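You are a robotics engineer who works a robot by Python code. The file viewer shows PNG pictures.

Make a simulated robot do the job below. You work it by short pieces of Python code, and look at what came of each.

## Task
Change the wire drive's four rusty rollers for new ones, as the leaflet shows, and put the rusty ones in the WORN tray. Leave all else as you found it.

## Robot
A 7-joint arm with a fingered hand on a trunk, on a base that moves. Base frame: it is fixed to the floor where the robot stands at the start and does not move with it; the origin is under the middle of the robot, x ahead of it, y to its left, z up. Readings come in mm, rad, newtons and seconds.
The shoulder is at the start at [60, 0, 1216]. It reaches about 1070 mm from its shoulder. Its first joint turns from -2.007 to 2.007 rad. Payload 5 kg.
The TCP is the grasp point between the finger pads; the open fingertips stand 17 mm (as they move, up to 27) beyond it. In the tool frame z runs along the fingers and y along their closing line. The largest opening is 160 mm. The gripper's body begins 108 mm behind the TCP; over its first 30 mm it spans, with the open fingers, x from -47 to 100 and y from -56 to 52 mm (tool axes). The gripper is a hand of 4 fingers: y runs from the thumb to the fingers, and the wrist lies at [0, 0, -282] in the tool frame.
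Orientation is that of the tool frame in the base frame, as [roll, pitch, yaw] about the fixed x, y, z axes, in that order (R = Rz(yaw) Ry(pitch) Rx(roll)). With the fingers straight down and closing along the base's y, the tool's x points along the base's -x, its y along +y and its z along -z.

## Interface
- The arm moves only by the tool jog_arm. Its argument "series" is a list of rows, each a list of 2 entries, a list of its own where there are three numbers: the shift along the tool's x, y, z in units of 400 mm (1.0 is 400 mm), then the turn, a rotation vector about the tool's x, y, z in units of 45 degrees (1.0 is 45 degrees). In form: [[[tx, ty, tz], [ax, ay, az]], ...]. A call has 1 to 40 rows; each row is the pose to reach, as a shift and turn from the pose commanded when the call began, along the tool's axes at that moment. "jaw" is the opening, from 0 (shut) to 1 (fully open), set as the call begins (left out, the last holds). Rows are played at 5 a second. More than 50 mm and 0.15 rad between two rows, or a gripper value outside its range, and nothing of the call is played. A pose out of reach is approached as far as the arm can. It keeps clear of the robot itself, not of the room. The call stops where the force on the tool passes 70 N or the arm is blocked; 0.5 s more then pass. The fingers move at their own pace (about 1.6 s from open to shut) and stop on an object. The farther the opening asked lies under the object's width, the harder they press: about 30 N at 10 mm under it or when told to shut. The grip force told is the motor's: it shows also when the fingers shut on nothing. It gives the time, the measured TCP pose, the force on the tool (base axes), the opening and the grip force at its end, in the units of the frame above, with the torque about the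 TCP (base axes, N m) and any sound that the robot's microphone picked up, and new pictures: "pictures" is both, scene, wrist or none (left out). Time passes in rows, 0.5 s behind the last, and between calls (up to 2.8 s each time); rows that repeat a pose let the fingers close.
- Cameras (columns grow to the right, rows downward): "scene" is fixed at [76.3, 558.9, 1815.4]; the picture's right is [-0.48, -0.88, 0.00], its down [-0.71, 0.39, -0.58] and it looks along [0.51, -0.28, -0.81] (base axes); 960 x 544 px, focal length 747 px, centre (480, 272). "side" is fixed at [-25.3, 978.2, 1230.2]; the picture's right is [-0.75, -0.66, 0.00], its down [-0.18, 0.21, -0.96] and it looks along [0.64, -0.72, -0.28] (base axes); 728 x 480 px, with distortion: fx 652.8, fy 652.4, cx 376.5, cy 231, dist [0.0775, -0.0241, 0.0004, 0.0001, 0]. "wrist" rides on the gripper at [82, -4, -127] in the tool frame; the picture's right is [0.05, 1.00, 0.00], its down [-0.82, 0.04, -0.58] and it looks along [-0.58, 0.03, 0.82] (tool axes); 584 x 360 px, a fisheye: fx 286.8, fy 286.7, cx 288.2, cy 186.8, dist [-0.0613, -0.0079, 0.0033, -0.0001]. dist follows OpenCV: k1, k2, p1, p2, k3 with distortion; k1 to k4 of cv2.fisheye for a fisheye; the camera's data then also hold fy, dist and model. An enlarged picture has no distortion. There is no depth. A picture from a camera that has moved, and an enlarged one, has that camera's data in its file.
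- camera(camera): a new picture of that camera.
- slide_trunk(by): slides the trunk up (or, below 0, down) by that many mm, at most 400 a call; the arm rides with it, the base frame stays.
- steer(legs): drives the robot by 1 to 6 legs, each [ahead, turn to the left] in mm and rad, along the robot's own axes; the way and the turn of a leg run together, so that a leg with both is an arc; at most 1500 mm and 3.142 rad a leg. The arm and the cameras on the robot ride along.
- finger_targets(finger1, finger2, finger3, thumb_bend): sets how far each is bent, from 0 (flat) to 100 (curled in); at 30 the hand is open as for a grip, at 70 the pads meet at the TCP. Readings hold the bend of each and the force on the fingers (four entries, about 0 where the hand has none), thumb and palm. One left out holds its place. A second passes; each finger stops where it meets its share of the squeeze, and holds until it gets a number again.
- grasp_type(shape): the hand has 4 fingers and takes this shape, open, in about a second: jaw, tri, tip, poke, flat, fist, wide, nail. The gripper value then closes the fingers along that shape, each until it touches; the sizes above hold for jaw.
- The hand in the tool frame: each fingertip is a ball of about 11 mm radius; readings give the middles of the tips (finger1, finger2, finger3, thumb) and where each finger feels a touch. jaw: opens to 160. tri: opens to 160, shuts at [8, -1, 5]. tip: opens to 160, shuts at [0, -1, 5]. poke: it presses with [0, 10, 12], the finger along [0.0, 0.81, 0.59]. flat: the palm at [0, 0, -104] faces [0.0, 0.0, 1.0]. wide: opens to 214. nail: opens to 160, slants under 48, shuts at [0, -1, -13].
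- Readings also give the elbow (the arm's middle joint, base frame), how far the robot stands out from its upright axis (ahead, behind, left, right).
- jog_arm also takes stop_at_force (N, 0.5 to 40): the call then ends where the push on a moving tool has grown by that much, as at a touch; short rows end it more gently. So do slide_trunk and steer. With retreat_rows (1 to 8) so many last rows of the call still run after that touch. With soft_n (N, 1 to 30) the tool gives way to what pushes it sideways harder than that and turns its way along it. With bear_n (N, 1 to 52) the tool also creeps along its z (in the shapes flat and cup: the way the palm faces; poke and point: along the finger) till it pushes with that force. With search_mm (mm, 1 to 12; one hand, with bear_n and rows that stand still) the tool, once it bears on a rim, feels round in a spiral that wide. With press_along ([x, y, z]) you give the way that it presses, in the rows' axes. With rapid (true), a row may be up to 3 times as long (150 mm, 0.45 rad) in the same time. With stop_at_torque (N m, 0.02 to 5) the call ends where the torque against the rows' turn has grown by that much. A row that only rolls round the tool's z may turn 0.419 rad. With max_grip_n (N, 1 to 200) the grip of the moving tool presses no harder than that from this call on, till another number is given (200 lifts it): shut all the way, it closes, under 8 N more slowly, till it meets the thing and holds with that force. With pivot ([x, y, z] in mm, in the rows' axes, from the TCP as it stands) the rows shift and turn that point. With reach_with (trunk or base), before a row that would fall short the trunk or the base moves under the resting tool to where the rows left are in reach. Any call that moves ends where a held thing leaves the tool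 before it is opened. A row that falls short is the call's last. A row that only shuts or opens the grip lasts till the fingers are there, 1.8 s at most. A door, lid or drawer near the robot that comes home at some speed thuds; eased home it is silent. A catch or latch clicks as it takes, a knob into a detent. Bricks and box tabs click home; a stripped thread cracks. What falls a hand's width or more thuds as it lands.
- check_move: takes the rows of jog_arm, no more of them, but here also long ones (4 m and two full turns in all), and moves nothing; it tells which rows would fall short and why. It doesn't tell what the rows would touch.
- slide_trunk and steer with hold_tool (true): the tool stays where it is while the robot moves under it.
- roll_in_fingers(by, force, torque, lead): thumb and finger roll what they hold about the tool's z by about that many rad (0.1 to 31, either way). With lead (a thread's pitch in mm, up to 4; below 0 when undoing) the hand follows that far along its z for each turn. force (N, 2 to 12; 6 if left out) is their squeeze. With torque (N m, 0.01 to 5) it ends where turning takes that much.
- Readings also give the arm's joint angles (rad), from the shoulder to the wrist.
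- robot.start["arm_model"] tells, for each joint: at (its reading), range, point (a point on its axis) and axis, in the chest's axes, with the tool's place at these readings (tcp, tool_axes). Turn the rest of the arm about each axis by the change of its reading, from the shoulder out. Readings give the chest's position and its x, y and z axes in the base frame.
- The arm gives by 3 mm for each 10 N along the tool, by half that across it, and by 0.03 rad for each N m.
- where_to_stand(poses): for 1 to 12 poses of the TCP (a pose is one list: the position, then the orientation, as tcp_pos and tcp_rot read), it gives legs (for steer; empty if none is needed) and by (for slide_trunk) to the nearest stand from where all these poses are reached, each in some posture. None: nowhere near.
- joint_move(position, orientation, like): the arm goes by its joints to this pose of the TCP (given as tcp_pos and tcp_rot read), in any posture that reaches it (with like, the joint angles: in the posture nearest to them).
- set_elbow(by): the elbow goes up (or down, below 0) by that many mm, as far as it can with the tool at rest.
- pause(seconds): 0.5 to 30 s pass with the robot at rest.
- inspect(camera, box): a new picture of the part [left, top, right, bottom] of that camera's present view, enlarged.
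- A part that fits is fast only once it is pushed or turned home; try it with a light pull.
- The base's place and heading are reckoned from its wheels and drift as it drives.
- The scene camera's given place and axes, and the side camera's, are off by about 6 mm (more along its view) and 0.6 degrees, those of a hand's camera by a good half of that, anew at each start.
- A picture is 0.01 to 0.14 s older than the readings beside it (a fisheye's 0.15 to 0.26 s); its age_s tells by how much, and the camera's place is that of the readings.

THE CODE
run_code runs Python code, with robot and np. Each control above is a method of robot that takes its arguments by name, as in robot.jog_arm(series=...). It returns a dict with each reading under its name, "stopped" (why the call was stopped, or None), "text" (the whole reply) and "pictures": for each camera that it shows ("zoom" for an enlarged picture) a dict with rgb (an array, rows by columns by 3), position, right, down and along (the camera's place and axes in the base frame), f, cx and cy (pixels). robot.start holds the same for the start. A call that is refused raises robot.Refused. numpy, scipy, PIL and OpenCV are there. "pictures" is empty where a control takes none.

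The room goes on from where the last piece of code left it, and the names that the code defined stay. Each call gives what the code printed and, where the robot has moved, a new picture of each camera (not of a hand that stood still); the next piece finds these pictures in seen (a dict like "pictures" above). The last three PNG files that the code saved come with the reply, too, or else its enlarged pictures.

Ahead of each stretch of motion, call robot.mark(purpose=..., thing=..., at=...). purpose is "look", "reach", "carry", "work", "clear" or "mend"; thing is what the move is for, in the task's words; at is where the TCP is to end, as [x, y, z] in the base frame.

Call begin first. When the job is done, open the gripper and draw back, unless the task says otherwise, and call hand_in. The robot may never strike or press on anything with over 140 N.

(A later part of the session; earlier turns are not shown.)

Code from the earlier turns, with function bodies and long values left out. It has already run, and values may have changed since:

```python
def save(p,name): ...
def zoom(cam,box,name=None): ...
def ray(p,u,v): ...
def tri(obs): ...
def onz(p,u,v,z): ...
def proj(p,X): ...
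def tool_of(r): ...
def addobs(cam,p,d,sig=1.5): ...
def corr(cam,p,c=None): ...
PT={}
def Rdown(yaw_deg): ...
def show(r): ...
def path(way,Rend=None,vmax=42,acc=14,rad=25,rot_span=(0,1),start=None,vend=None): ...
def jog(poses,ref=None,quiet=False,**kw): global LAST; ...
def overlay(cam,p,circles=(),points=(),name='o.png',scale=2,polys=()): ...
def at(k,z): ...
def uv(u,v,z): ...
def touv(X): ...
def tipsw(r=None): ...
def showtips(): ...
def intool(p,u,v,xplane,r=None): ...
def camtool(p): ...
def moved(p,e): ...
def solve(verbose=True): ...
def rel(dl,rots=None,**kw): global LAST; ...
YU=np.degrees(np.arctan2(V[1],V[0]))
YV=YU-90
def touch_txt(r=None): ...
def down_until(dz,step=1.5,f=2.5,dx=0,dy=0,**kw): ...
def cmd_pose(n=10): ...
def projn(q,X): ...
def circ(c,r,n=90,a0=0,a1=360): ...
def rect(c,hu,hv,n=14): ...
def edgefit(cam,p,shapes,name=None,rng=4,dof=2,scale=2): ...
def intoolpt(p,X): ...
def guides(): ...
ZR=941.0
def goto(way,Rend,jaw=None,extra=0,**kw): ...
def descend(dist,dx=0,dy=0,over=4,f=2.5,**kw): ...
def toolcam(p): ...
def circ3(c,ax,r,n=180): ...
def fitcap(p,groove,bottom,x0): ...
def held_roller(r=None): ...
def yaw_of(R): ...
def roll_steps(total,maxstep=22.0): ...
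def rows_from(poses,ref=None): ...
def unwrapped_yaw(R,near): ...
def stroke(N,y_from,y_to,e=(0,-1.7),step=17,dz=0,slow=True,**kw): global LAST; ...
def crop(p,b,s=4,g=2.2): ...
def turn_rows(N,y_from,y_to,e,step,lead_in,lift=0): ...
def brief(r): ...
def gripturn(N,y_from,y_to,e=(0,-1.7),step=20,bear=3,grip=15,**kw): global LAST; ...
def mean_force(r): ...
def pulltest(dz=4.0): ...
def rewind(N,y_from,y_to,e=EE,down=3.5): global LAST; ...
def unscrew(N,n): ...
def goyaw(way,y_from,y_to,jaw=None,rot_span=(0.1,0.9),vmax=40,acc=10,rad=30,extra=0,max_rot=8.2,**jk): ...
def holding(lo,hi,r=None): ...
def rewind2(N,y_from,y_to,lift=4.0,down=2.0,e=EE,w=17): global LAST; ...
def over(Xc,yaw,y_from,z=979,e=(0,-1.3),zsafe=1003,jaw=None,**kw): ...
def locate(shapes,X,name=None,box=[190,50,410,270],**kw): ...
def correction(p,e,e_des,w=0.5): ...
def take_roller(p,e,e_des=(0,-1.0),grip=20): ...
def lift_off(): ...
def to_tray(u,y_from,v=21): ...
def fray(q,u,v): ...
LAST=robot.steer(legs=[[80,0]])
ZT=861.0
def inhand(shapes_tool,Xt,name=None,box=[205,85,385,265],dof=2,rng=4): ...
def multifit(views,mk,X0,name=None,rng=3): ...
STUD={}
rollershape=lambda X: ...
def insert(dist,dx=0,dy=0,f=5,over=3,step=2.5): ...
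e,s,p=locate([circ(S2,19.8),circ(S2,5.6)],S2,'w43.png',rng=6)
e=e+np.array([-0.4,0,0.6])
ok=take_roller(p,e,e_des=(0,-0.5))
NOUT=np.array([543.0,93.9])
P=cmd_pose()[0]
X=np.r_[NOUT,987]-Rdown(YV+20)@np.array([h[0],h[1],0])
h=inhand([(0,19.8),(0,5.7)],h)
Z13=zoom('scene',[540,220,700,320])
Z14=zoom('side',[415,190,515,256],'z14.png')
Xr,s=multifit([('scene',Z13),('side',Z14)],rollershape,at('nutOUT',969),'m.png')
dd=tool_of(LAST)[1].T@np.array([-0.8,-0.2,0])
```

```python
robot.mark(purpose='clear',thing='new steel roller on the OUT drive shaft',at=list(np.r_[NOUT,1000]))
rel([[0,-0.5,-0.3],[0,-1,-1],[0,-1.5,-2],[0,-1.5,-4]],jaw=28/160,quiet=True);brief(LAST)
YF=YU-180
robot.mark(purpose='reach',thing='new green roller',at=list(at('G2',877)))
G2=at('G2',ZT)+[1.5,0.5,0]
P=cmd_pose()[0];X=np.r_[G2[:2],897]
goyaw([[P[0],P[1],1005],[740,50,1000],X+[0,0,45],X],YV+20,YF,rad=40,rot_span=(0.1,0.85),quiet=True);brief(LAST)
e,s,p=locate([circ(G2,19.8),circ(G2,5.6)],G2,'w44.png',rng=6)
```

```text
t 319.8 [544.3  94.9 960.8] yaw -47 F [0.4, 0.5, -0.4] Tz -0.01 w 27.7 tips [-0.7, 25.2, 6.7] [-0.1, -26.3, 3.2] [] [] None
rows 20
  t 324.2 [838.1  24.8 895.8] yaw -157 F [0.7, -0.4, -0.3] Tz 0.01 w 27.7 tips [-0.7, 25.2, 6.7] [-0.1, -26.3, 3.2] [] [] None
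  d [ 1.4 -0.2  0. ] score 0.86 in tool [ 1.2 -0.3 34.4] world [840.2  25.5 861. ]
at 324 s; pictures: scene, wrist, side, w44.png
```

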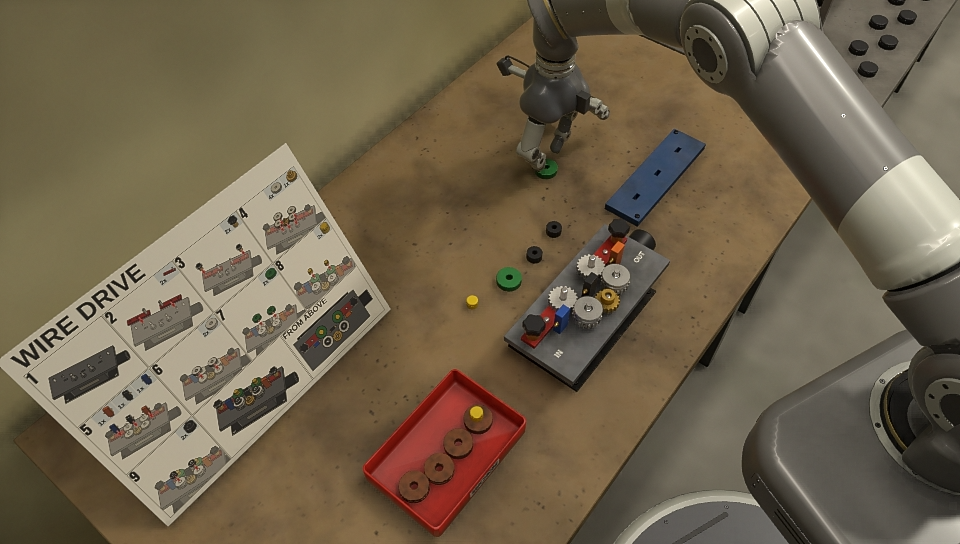

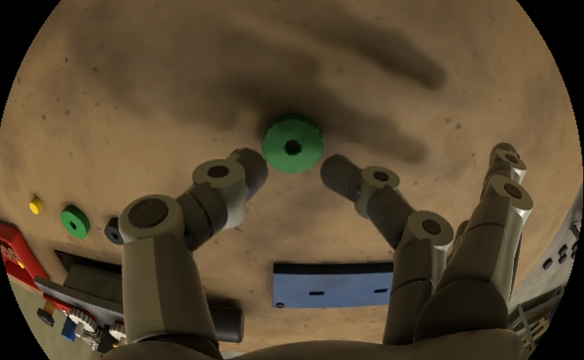

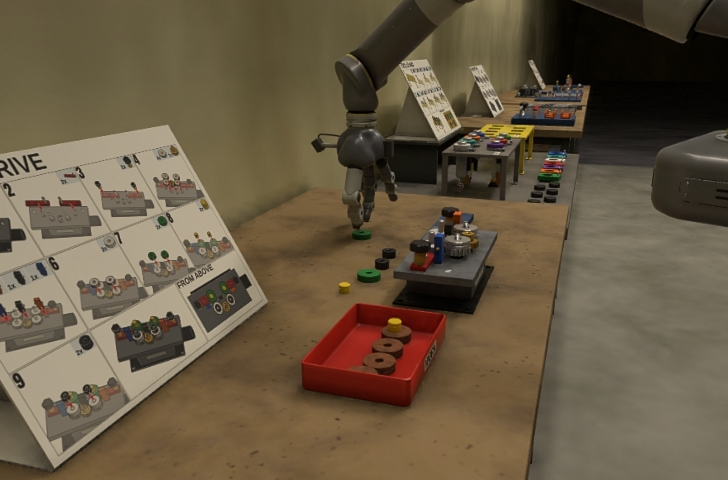

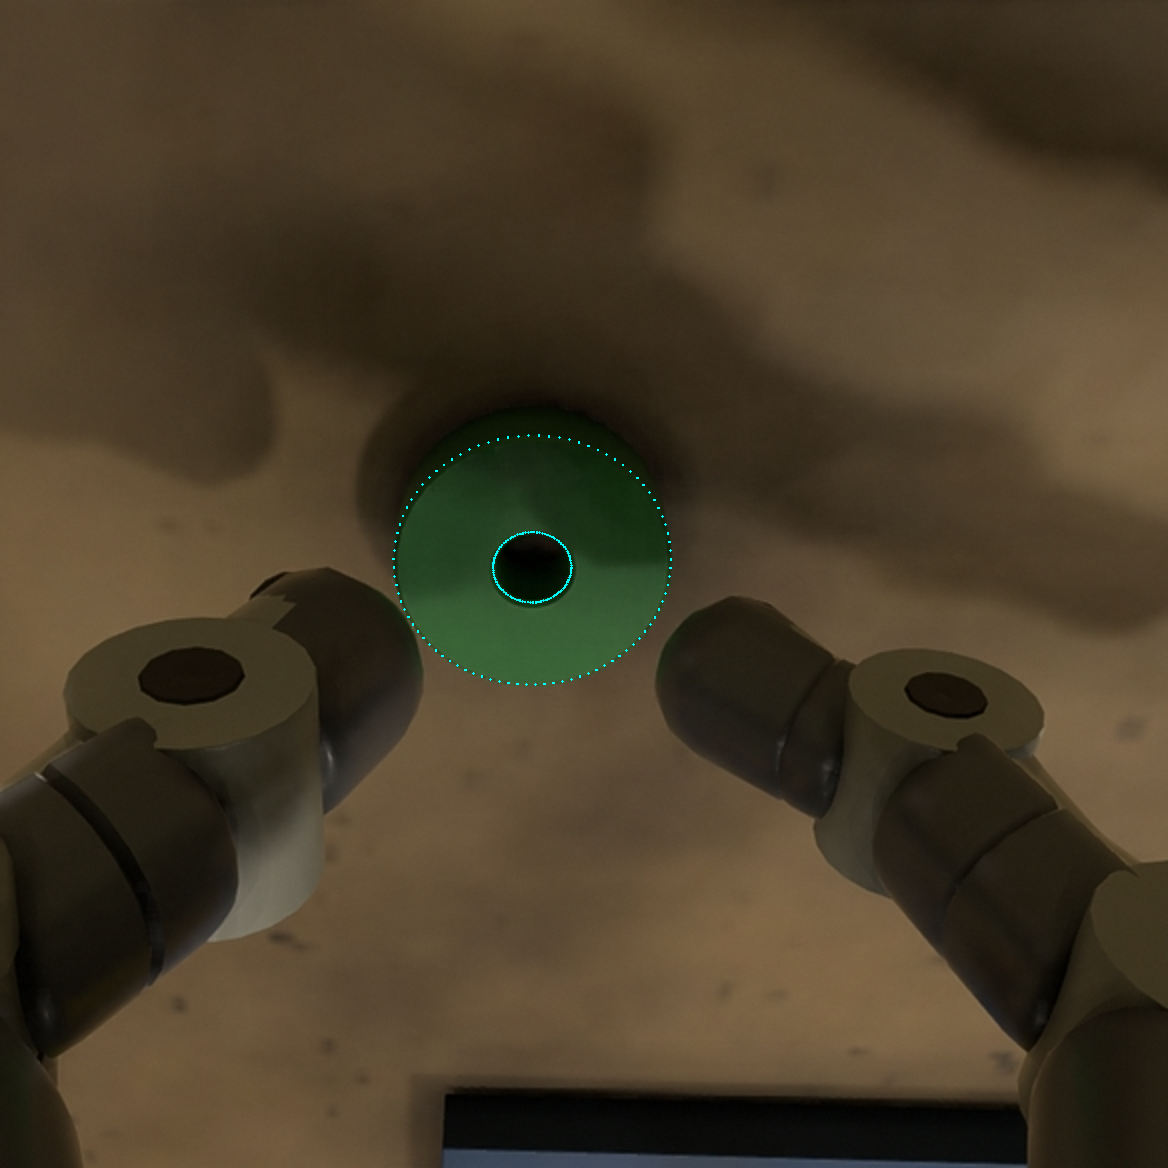

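```python
e=e+np.array([-0.4,0,0.6])
ok=take_roller(p,e,e_des=(-0.5,-0.5));print(ok)
assert ok
h=inhand([(0,19.8),(0,5.7)],[0,0,17.3])
POUT=np.array([580.6,110.3]);PIN=np.array([552.1,176.2])
robot.mark(purpose='carry',thing='new green roller onto the OUT pressure pin',at=list(np.r_[POUT,958]))
P=cmd_pose()[0];X=np.r_[POUT,985]-Rdown(YF)@np.array([h[0],h[1],0])
goyaw([P+[0,0,50],[720,65,1004],[X[0],X[1],1002],X],YF,YF,rad=40,vmax=38,acc=9,quiet=True);brief(LAST)
h=inhand([(0,19.8),(0,5.7)],h,name='h.png')
Z13=zoom('scene',[510,200,670,300]);Z14=zoom('side',[395,185,495,251],'z14.png')
Xr,s=multifit([('scene',Z13),('side',Z14)],rollershape,np.r_[POUT,967],'m.png');print(Xr,s,Xr[:2]-POUT,'cmd-meas',cmd_pose()[0]-tool_of(LAST)[0])
```

```text
meas [ 0.8 -0.3 35. ] cmd [ 1.   1.  36.9] corr [1.4 0.8]
  t 326.4 [841.7  24.7 874.8] yaw -157 F [0.6, -0.4, 1.2] Tz -0.02 w 27.6 tips [0.0, 24.6, 5.9] [-0.1, -26.3, 3.2] ['touch: [-, [0.7, 18.8, 13.4], -, [0.0, -19.4, 13.6]]'] [] stopped in row 9: the force on the tool changed by as much as was asked; the commanded pose now lies on the row's line, as far along as the tool got
  t 328.1 [841.5  24.8 876.7] yaw -157 F [0.4, -0.6, 3.0] Tz 0.0 w 23.1 tips [-0.8, 19.5, 5.2] [0.5, -21.0, 3.1] ['touch: [-, [0.7, 15.5, 16.5], -, [-2.9, -23.7, 16.5]]'] [] None
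  ff [0.0, 9.2, 0.0, 0.0, 9.3, 0.0]
True
  in hand [-2.2 -2.6 17.3] score 0.65
rows 14
  t 331.4 [582.5 109.3 986.7] yaw -157 F [-0.4, -0.9, -1.9] Tz -0.01 w 23.4 tips [0.2, 18.4, 4.6] [-0.2, -21.9, 3.0] ['touch: [-, [1.0, 15.7, 16.5], -, [-3.4, -24.1, 17.3]]'] [] None
  in hand [-2.  -3.9 17.3] score 0.55
[578.2 112.8 970. ] 0.49865354429799197 [-2.4  2.5] cmd-meas [ 1.2 -0.4 -2. ]
at 331 s; pictures: scene, wrist, side, h.png, z14.png, m.png
```

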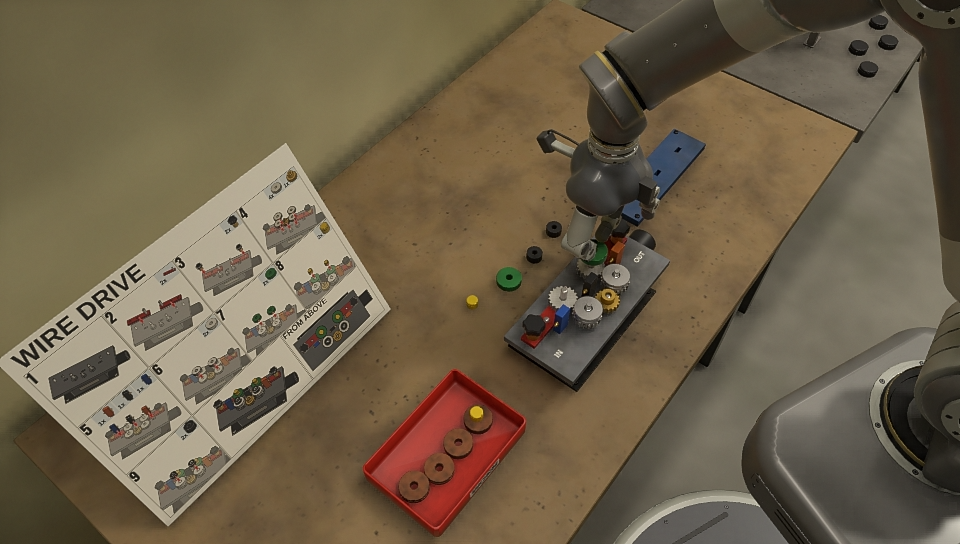

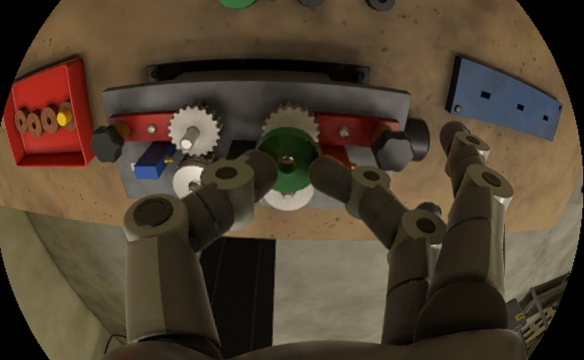

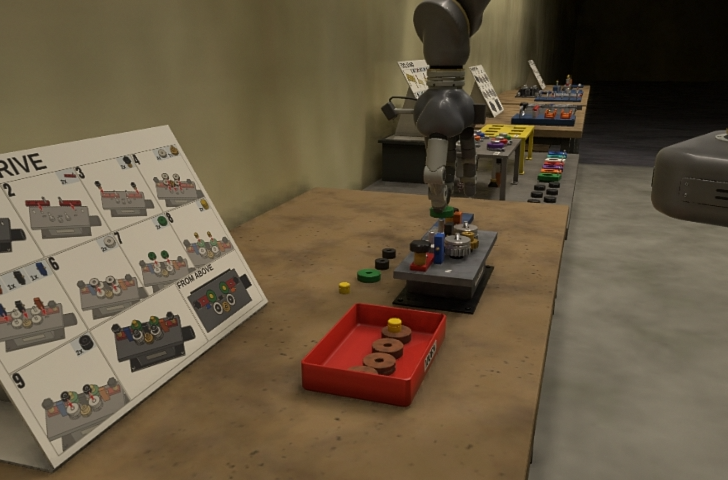

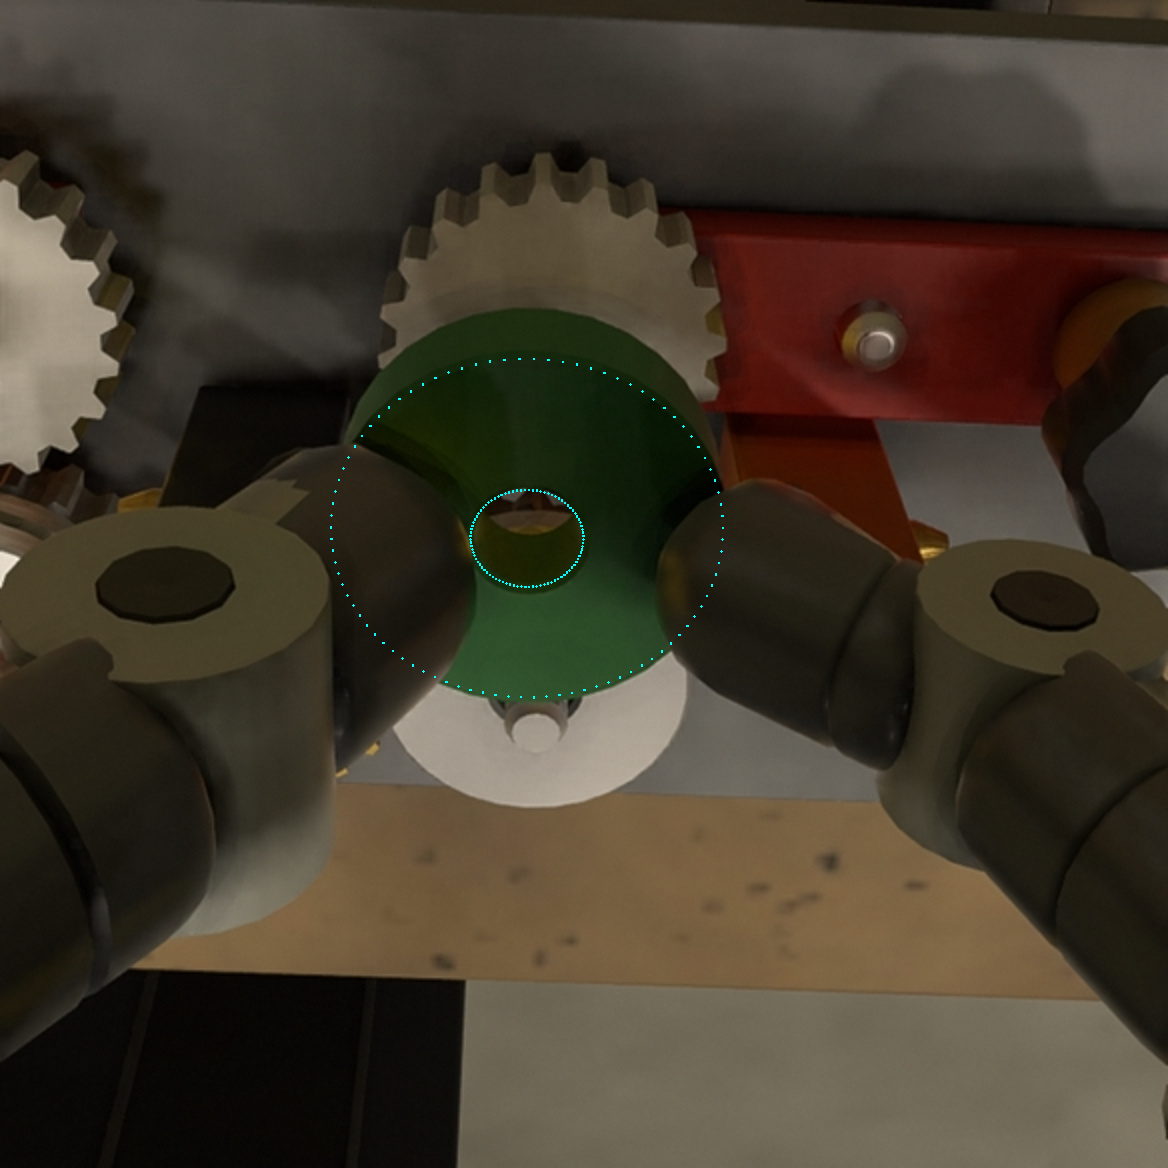

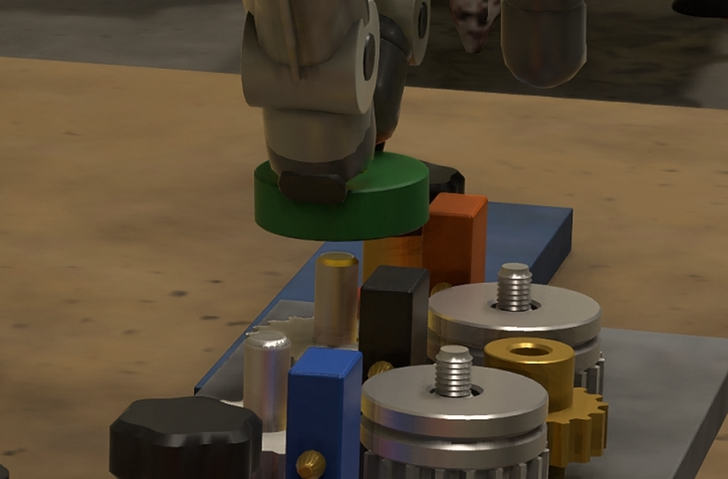

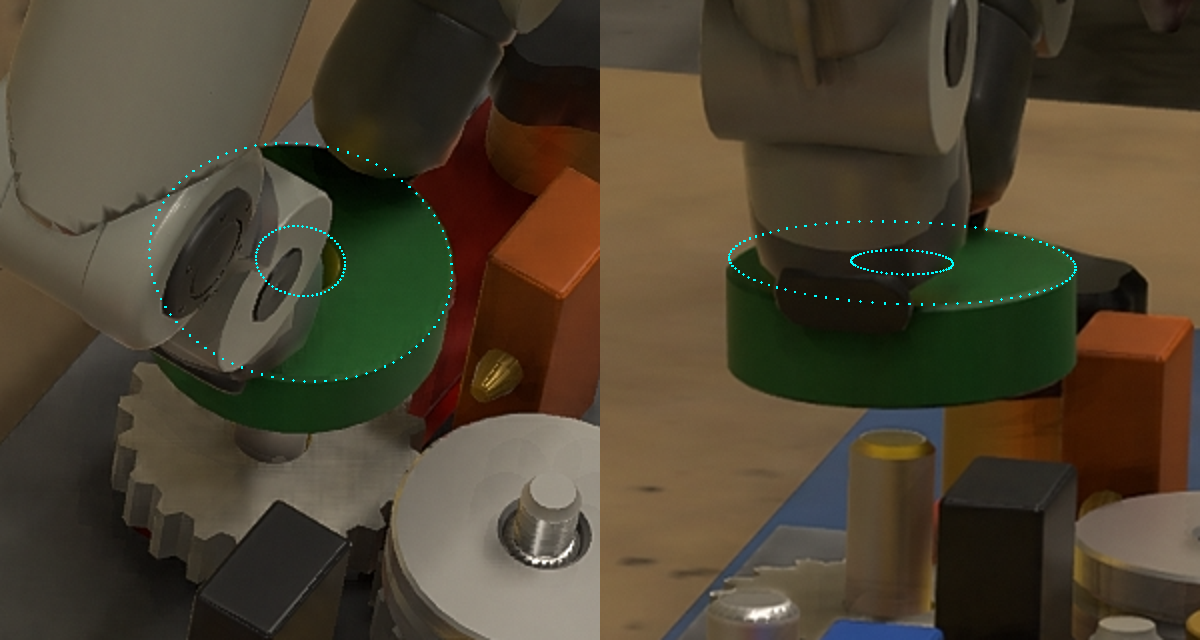

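```python
dd=tool_of(LAST)[1].T@np.array([1.2,-1.8,0])
r=insert(27.5,dx=dd[0],dy=dd[1],f=5)
Z15=zoom('side',[395,190,495,256],'z15.png')
```

```text
t 334.9 [584.2 107.  956.9] yaw -157 F [-0.1, -0.1, 1.6] Tz 0.03 w 23.4 tips [0.2, 18.4, 4.6] [-0.2, -21.9, 3.0] ['touch: [-, [1.2, 15.7, 15.4], -, [-4.0, -23.1, 16.6]]'] [] stopped in row 13: the force on the tool changed by as much as was asked; the commanded pose now lies on the row's line, as far along as the tool got
at 335 s; pictures: scene, wrist, side, z15.png
```

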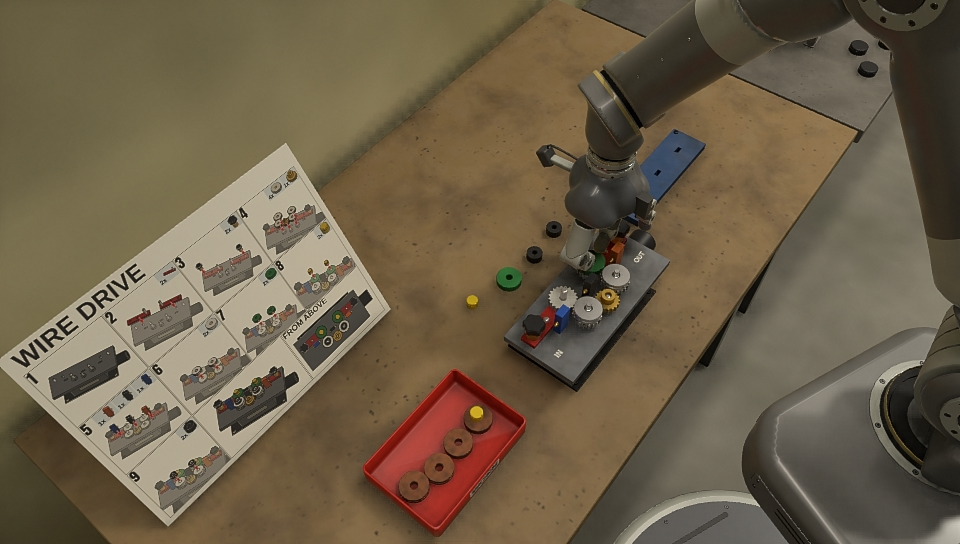

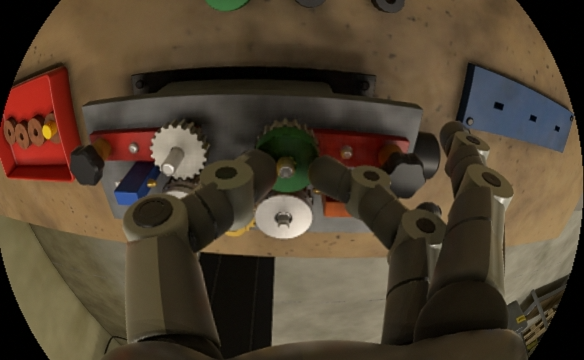

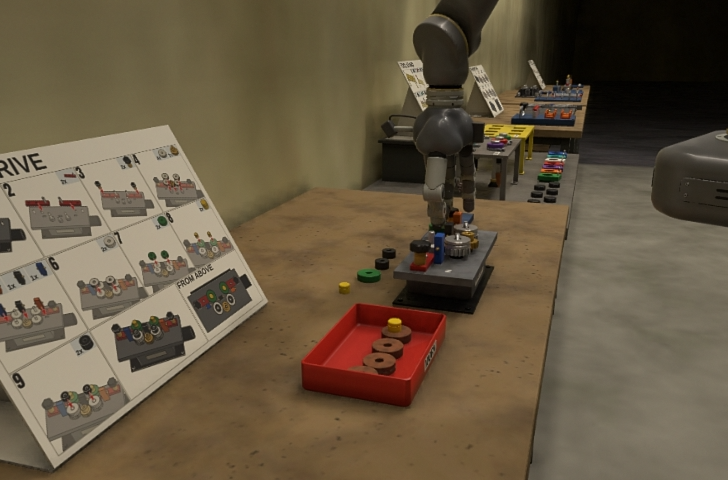

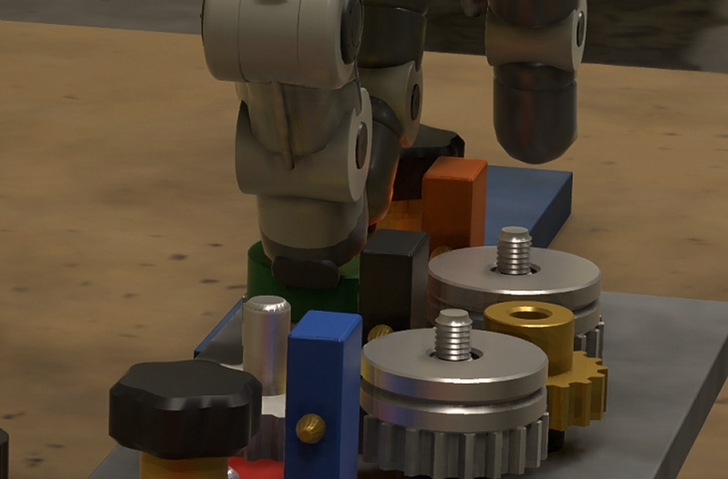

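```python
robot.mark(purpose='clear',thing='new green roller on the OUT pressure pin',at=list(np.r_[POUT,1000]))
rel([[0,-0.5,-0.3],[0,-1,-1],[0,-1.5,-2],[0,-1.5,-4]],jaw=28/160,quiet=True);brief(LAST)
robot.mark(purpose='reach',thing='second new green roller',at=list(at('G1',877)))
G1=at('G1',ZT)+[0.8,0.3,0]
P=cmd_pose()[0];X=np.r_[G1[:2],897]
goyaw([[P[0],P[1],1003],[X[0],X[1],1000],X],YF,YV,rad=35,rot_span=(0.14,0.75),quiet=True);brief(LAST)
e,s,p=locate([circ(G1,19.8),circ(G1,5.6)],G1,'w45.png',rng=6)
```

```text
t 336.4 [584.4 108.5 960.3] yaw -157 F [-0.8, 0.2, 0.1] Tz -0.02 w 28.1 tips [-0.7, 25.1, 6.1] [0.5, -27.4, 4.4] [] [] None
rows 18
  t 340.3 [663.2 201.1 897.3] yaw -67 F [0.5, 0.0, -0.2] Tz 0.01 w 27.7 tips [-0.7, 25.1, 6.1] [0.2, -27.1, 4.2] [] [] None
  d [0.5 1.5 0. ] score 0.89 in tool [ 0.3  0.5 36. ] world [662.8 202.  861. ]
at 340 s; pictures: scene, wrist, side, w45.png
```

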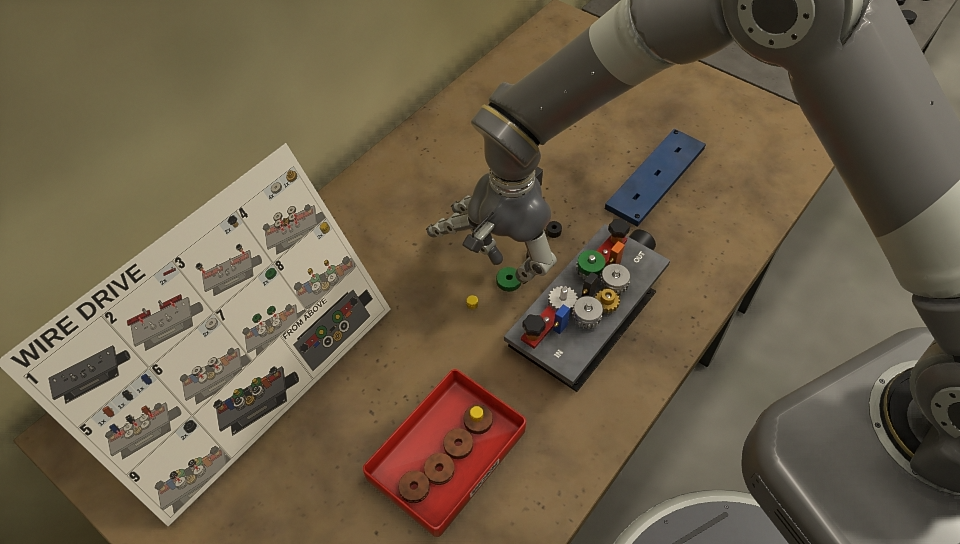

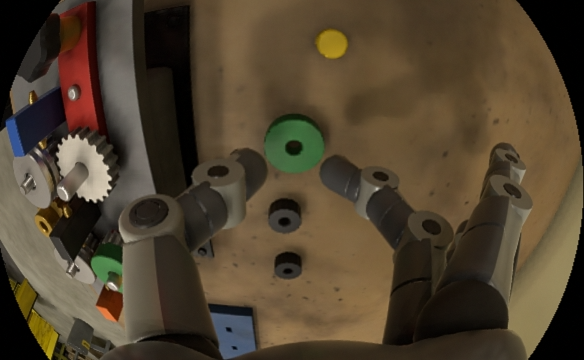

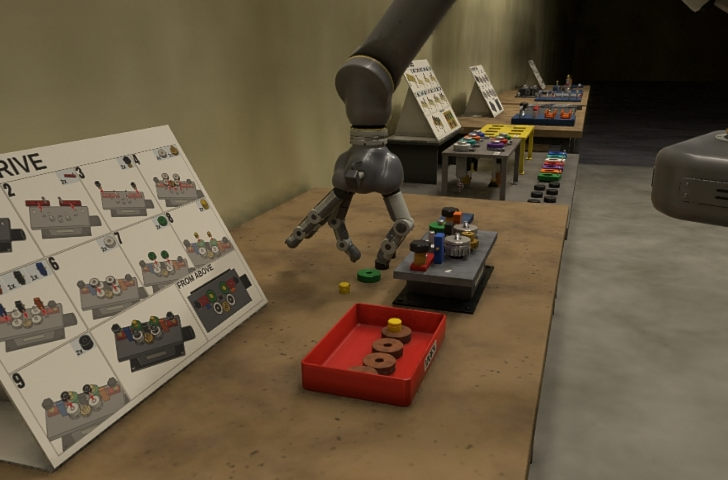

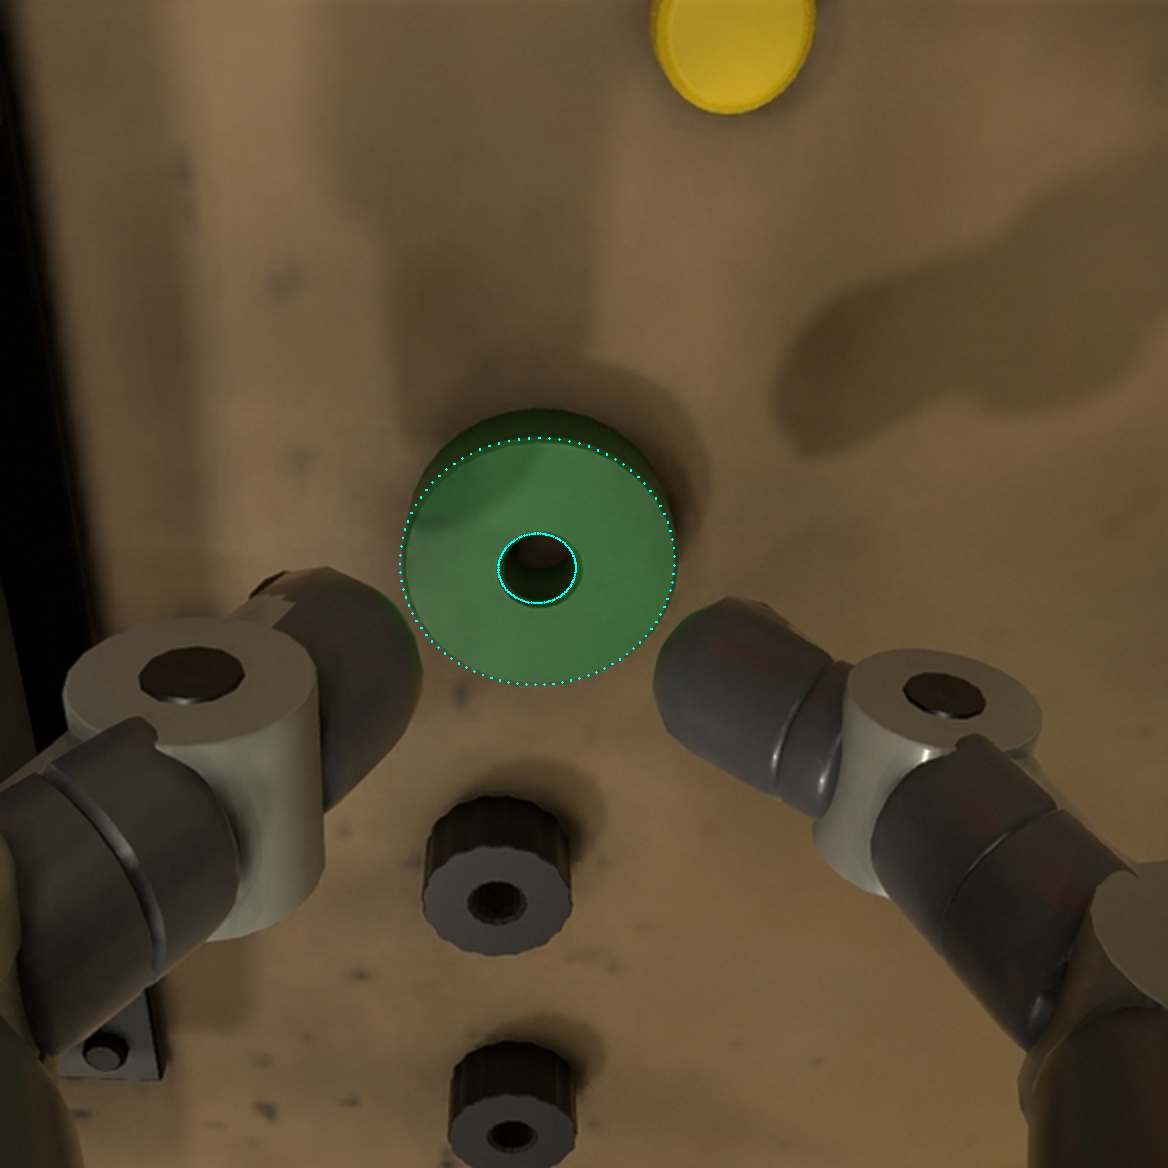

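```python
e=e+np.array([-0.3,0,0.5])
ok=take_roller(p,e,e_des=(0.8,0));print(ok)
assert ok
h=inhand([(0,19.8),(0,5.7)],[0,0,17.3])
robot.mark(purpose='carry',thing='new green roller onto the IN pressure pin',at=list(np.r_[PIN,958]))
P=cmd_pose()[0];X=np.r_[PIN,985]-Rdown(YU)@np.array([h[0],h[1]-0.6,0])
goyaw([[P[0],P[1],1006],[X[0],X[1],1002],X],YV,YU,rad=35,vmax=38,acc=9,rot_span=(0.2,0.85),quiet=True);brief(LAST)
h=inhand([(0,19.8),(0,5.7)],h,name='h.png')
W46=zoom('wrist',[190,50,410,270])
sh=[circ(at('nutIN',ZR),19.8),circ(STUD['nutIN'],3),circ(PT['brass'],10),circ(at('nutOUT',ZR),19.8),circ(STUD['capOUT'],4.6)]
d,s=edgefit('wrist',W46,sh,dof=3,name='w46.png');pe=intoolpt(W46,np.r_[PIN,947.8]+d);print(d,s,'pin in tool',pe,'pin-roller',pe[:2]-h[:2])
Z13=zoom('scene',[490,230,650,330]);Z14=zoom('side',[385,196,485,262])
Xr,s=multifit([('scene',Z13),('side',Z14)],rollershape,np.r_[PIN,967.5],'m.png');Rl=tool_of(LAST)[1];print(Xr,s,'pin-roller',(Rl.T@np.r_[PIN-Xr[:2],0]),'cmd-meas',Rl.T@(cmd_pose()[0]-tool_of(LAST)[0]))
```

```text
meas [-0.   0.5 36.5] cmd [ 0.7  1.3 36.8] corr [-0.5  0.9]
  t 342.8 [662.3 200.9 875.5] yaw -67 F [0.2, 0.5, 0.8] Tz 0.0 w 29.4 tips [-0.7, 25.1, 6.1] [-0.4, -25.8, 4.1] ['touch: [-, [0.5, 18.8, 14.1], -, -]'] [] stopped in row 10: the force on the tool changed by as much as was asked; the commanded pose now lies on the row's line, as far along as the tool got
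  t 344.7 [662.1 201.7 878.1] yaw -67 F [-0.2, 0.1, 3.9] Tz 0.0 w 15.8 tips [-0.7, 25.1, 6.1] [-0.6, -14.9, 3.7] ['touch: [-, [3.1, 23.2, 17.9], -, [-3.4, -15.5, 18.2]]'] [] None
  ff [0.0, 15.0, 0.1, 0.1, 16.7, 0.0]
True
  in hand [ 0.2  3.2 17.3] score 0.69
rows 18
  t 348.9 [552.9 174.7 986.3] yaw 23 F [0.2, -1.5, -0.2] Tz -0.01 w 15.7 tips [-0.7, 25.1, 6.1] [-0.6, -14.9, 3.7] ['touch: [-, [2.5, 23.3, 17.8], -, [-4.3, -16.3, 18.8]]'] [] None
  in hand [ 0.5  3.4 17.3] score 0.65
[0.4 0.4 1.8] 0.7346326783217207 pin in tool [-0.1  2.  36.5] pin-roller [-0.6 -1.4]
[550.7 178.  968.3] 0.3642151880165764 pin-roller [-0.6 -2.3 -0. ] cmd-meas [ 0.  -1.   1.3]
at 349 s; pictures: scene, wrist, side, h.png, w46.png, m.png
```

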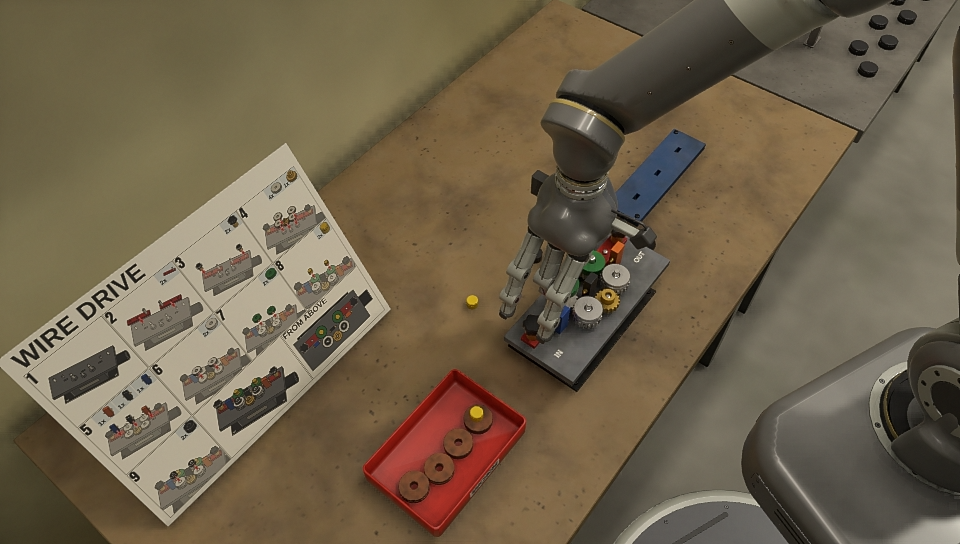

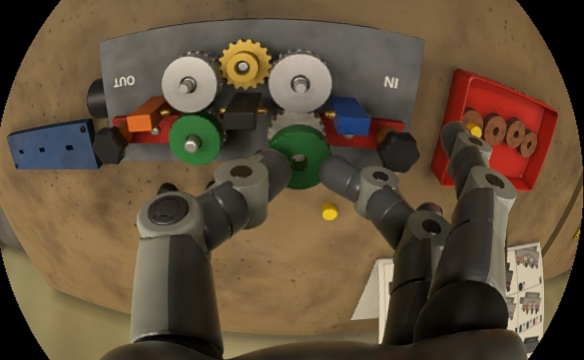

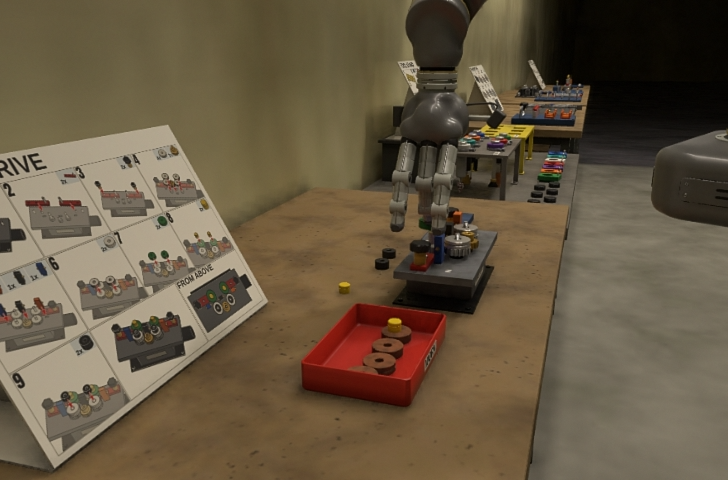

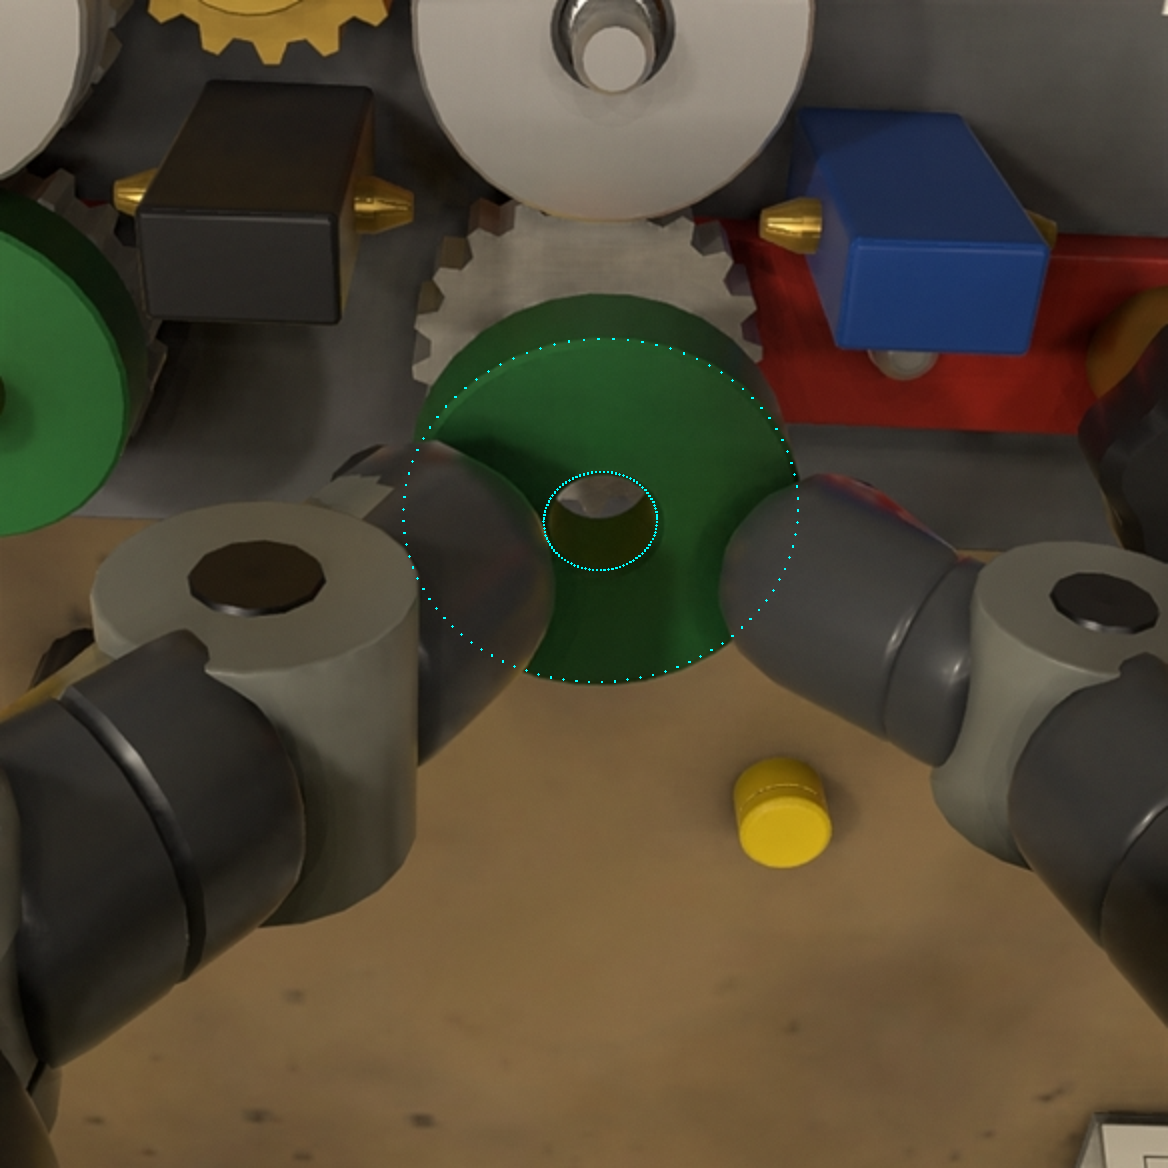

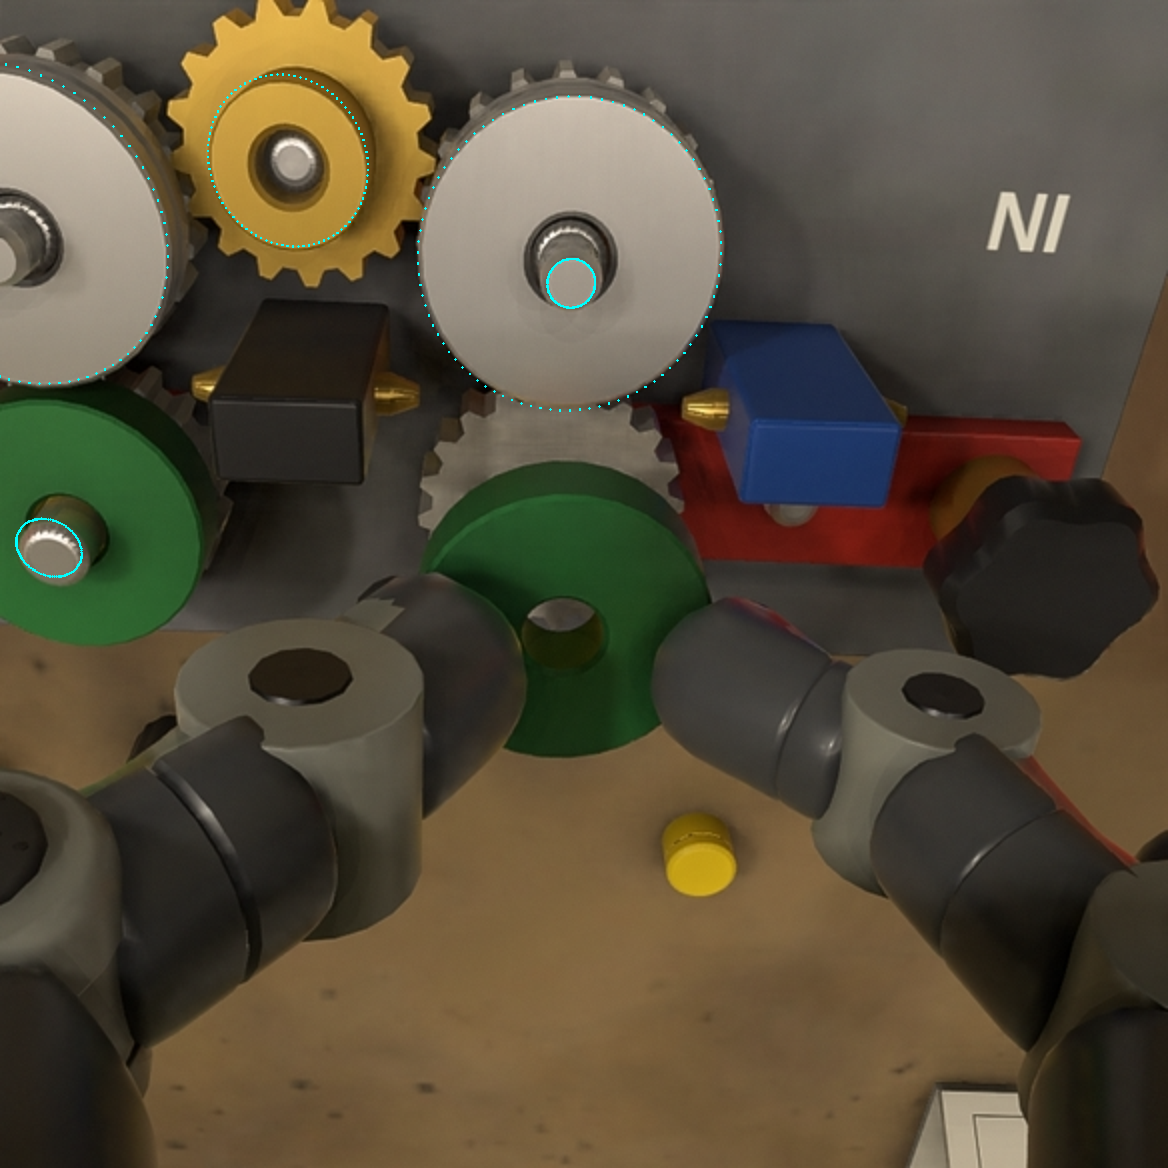

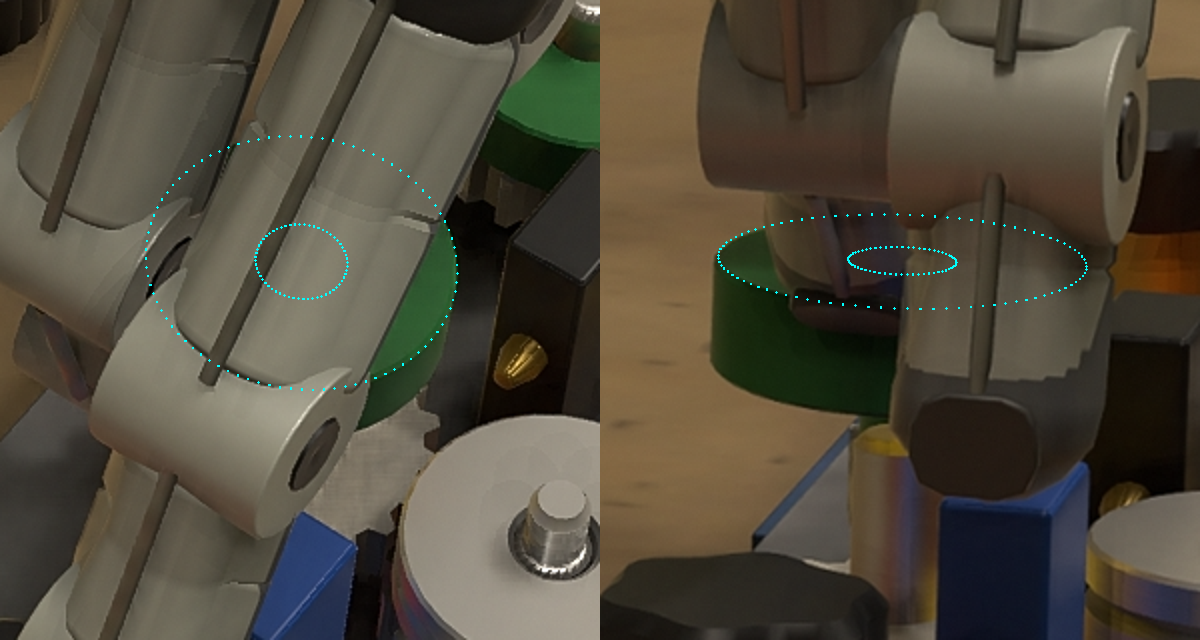

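```python
r=insert(27,dx=-0.6,dy=-1.0,f=5)
W47=zoom('wrist',[205,85,385,265],'w47.png')
```

```text
t 351.8 [554.3 172.4 958.4] yaw 23 F [-0.5, 0.1, 0.7] Tz -0.01 w 15.7 tips [-0.7, 25.1, 6.1] [-0.6, -14.9, 3.7] ['touch: [-, [3.3, 22.9, 18.3], -, [-3.4, -15.2, 19.3]]'] [] stopped in row 12: the force on the tool changed by as much as was asked; the commanded pose now lies on the row's line, as far along as the tool got
at 352 s; pictures: scene, wrist, side, w47.png
```

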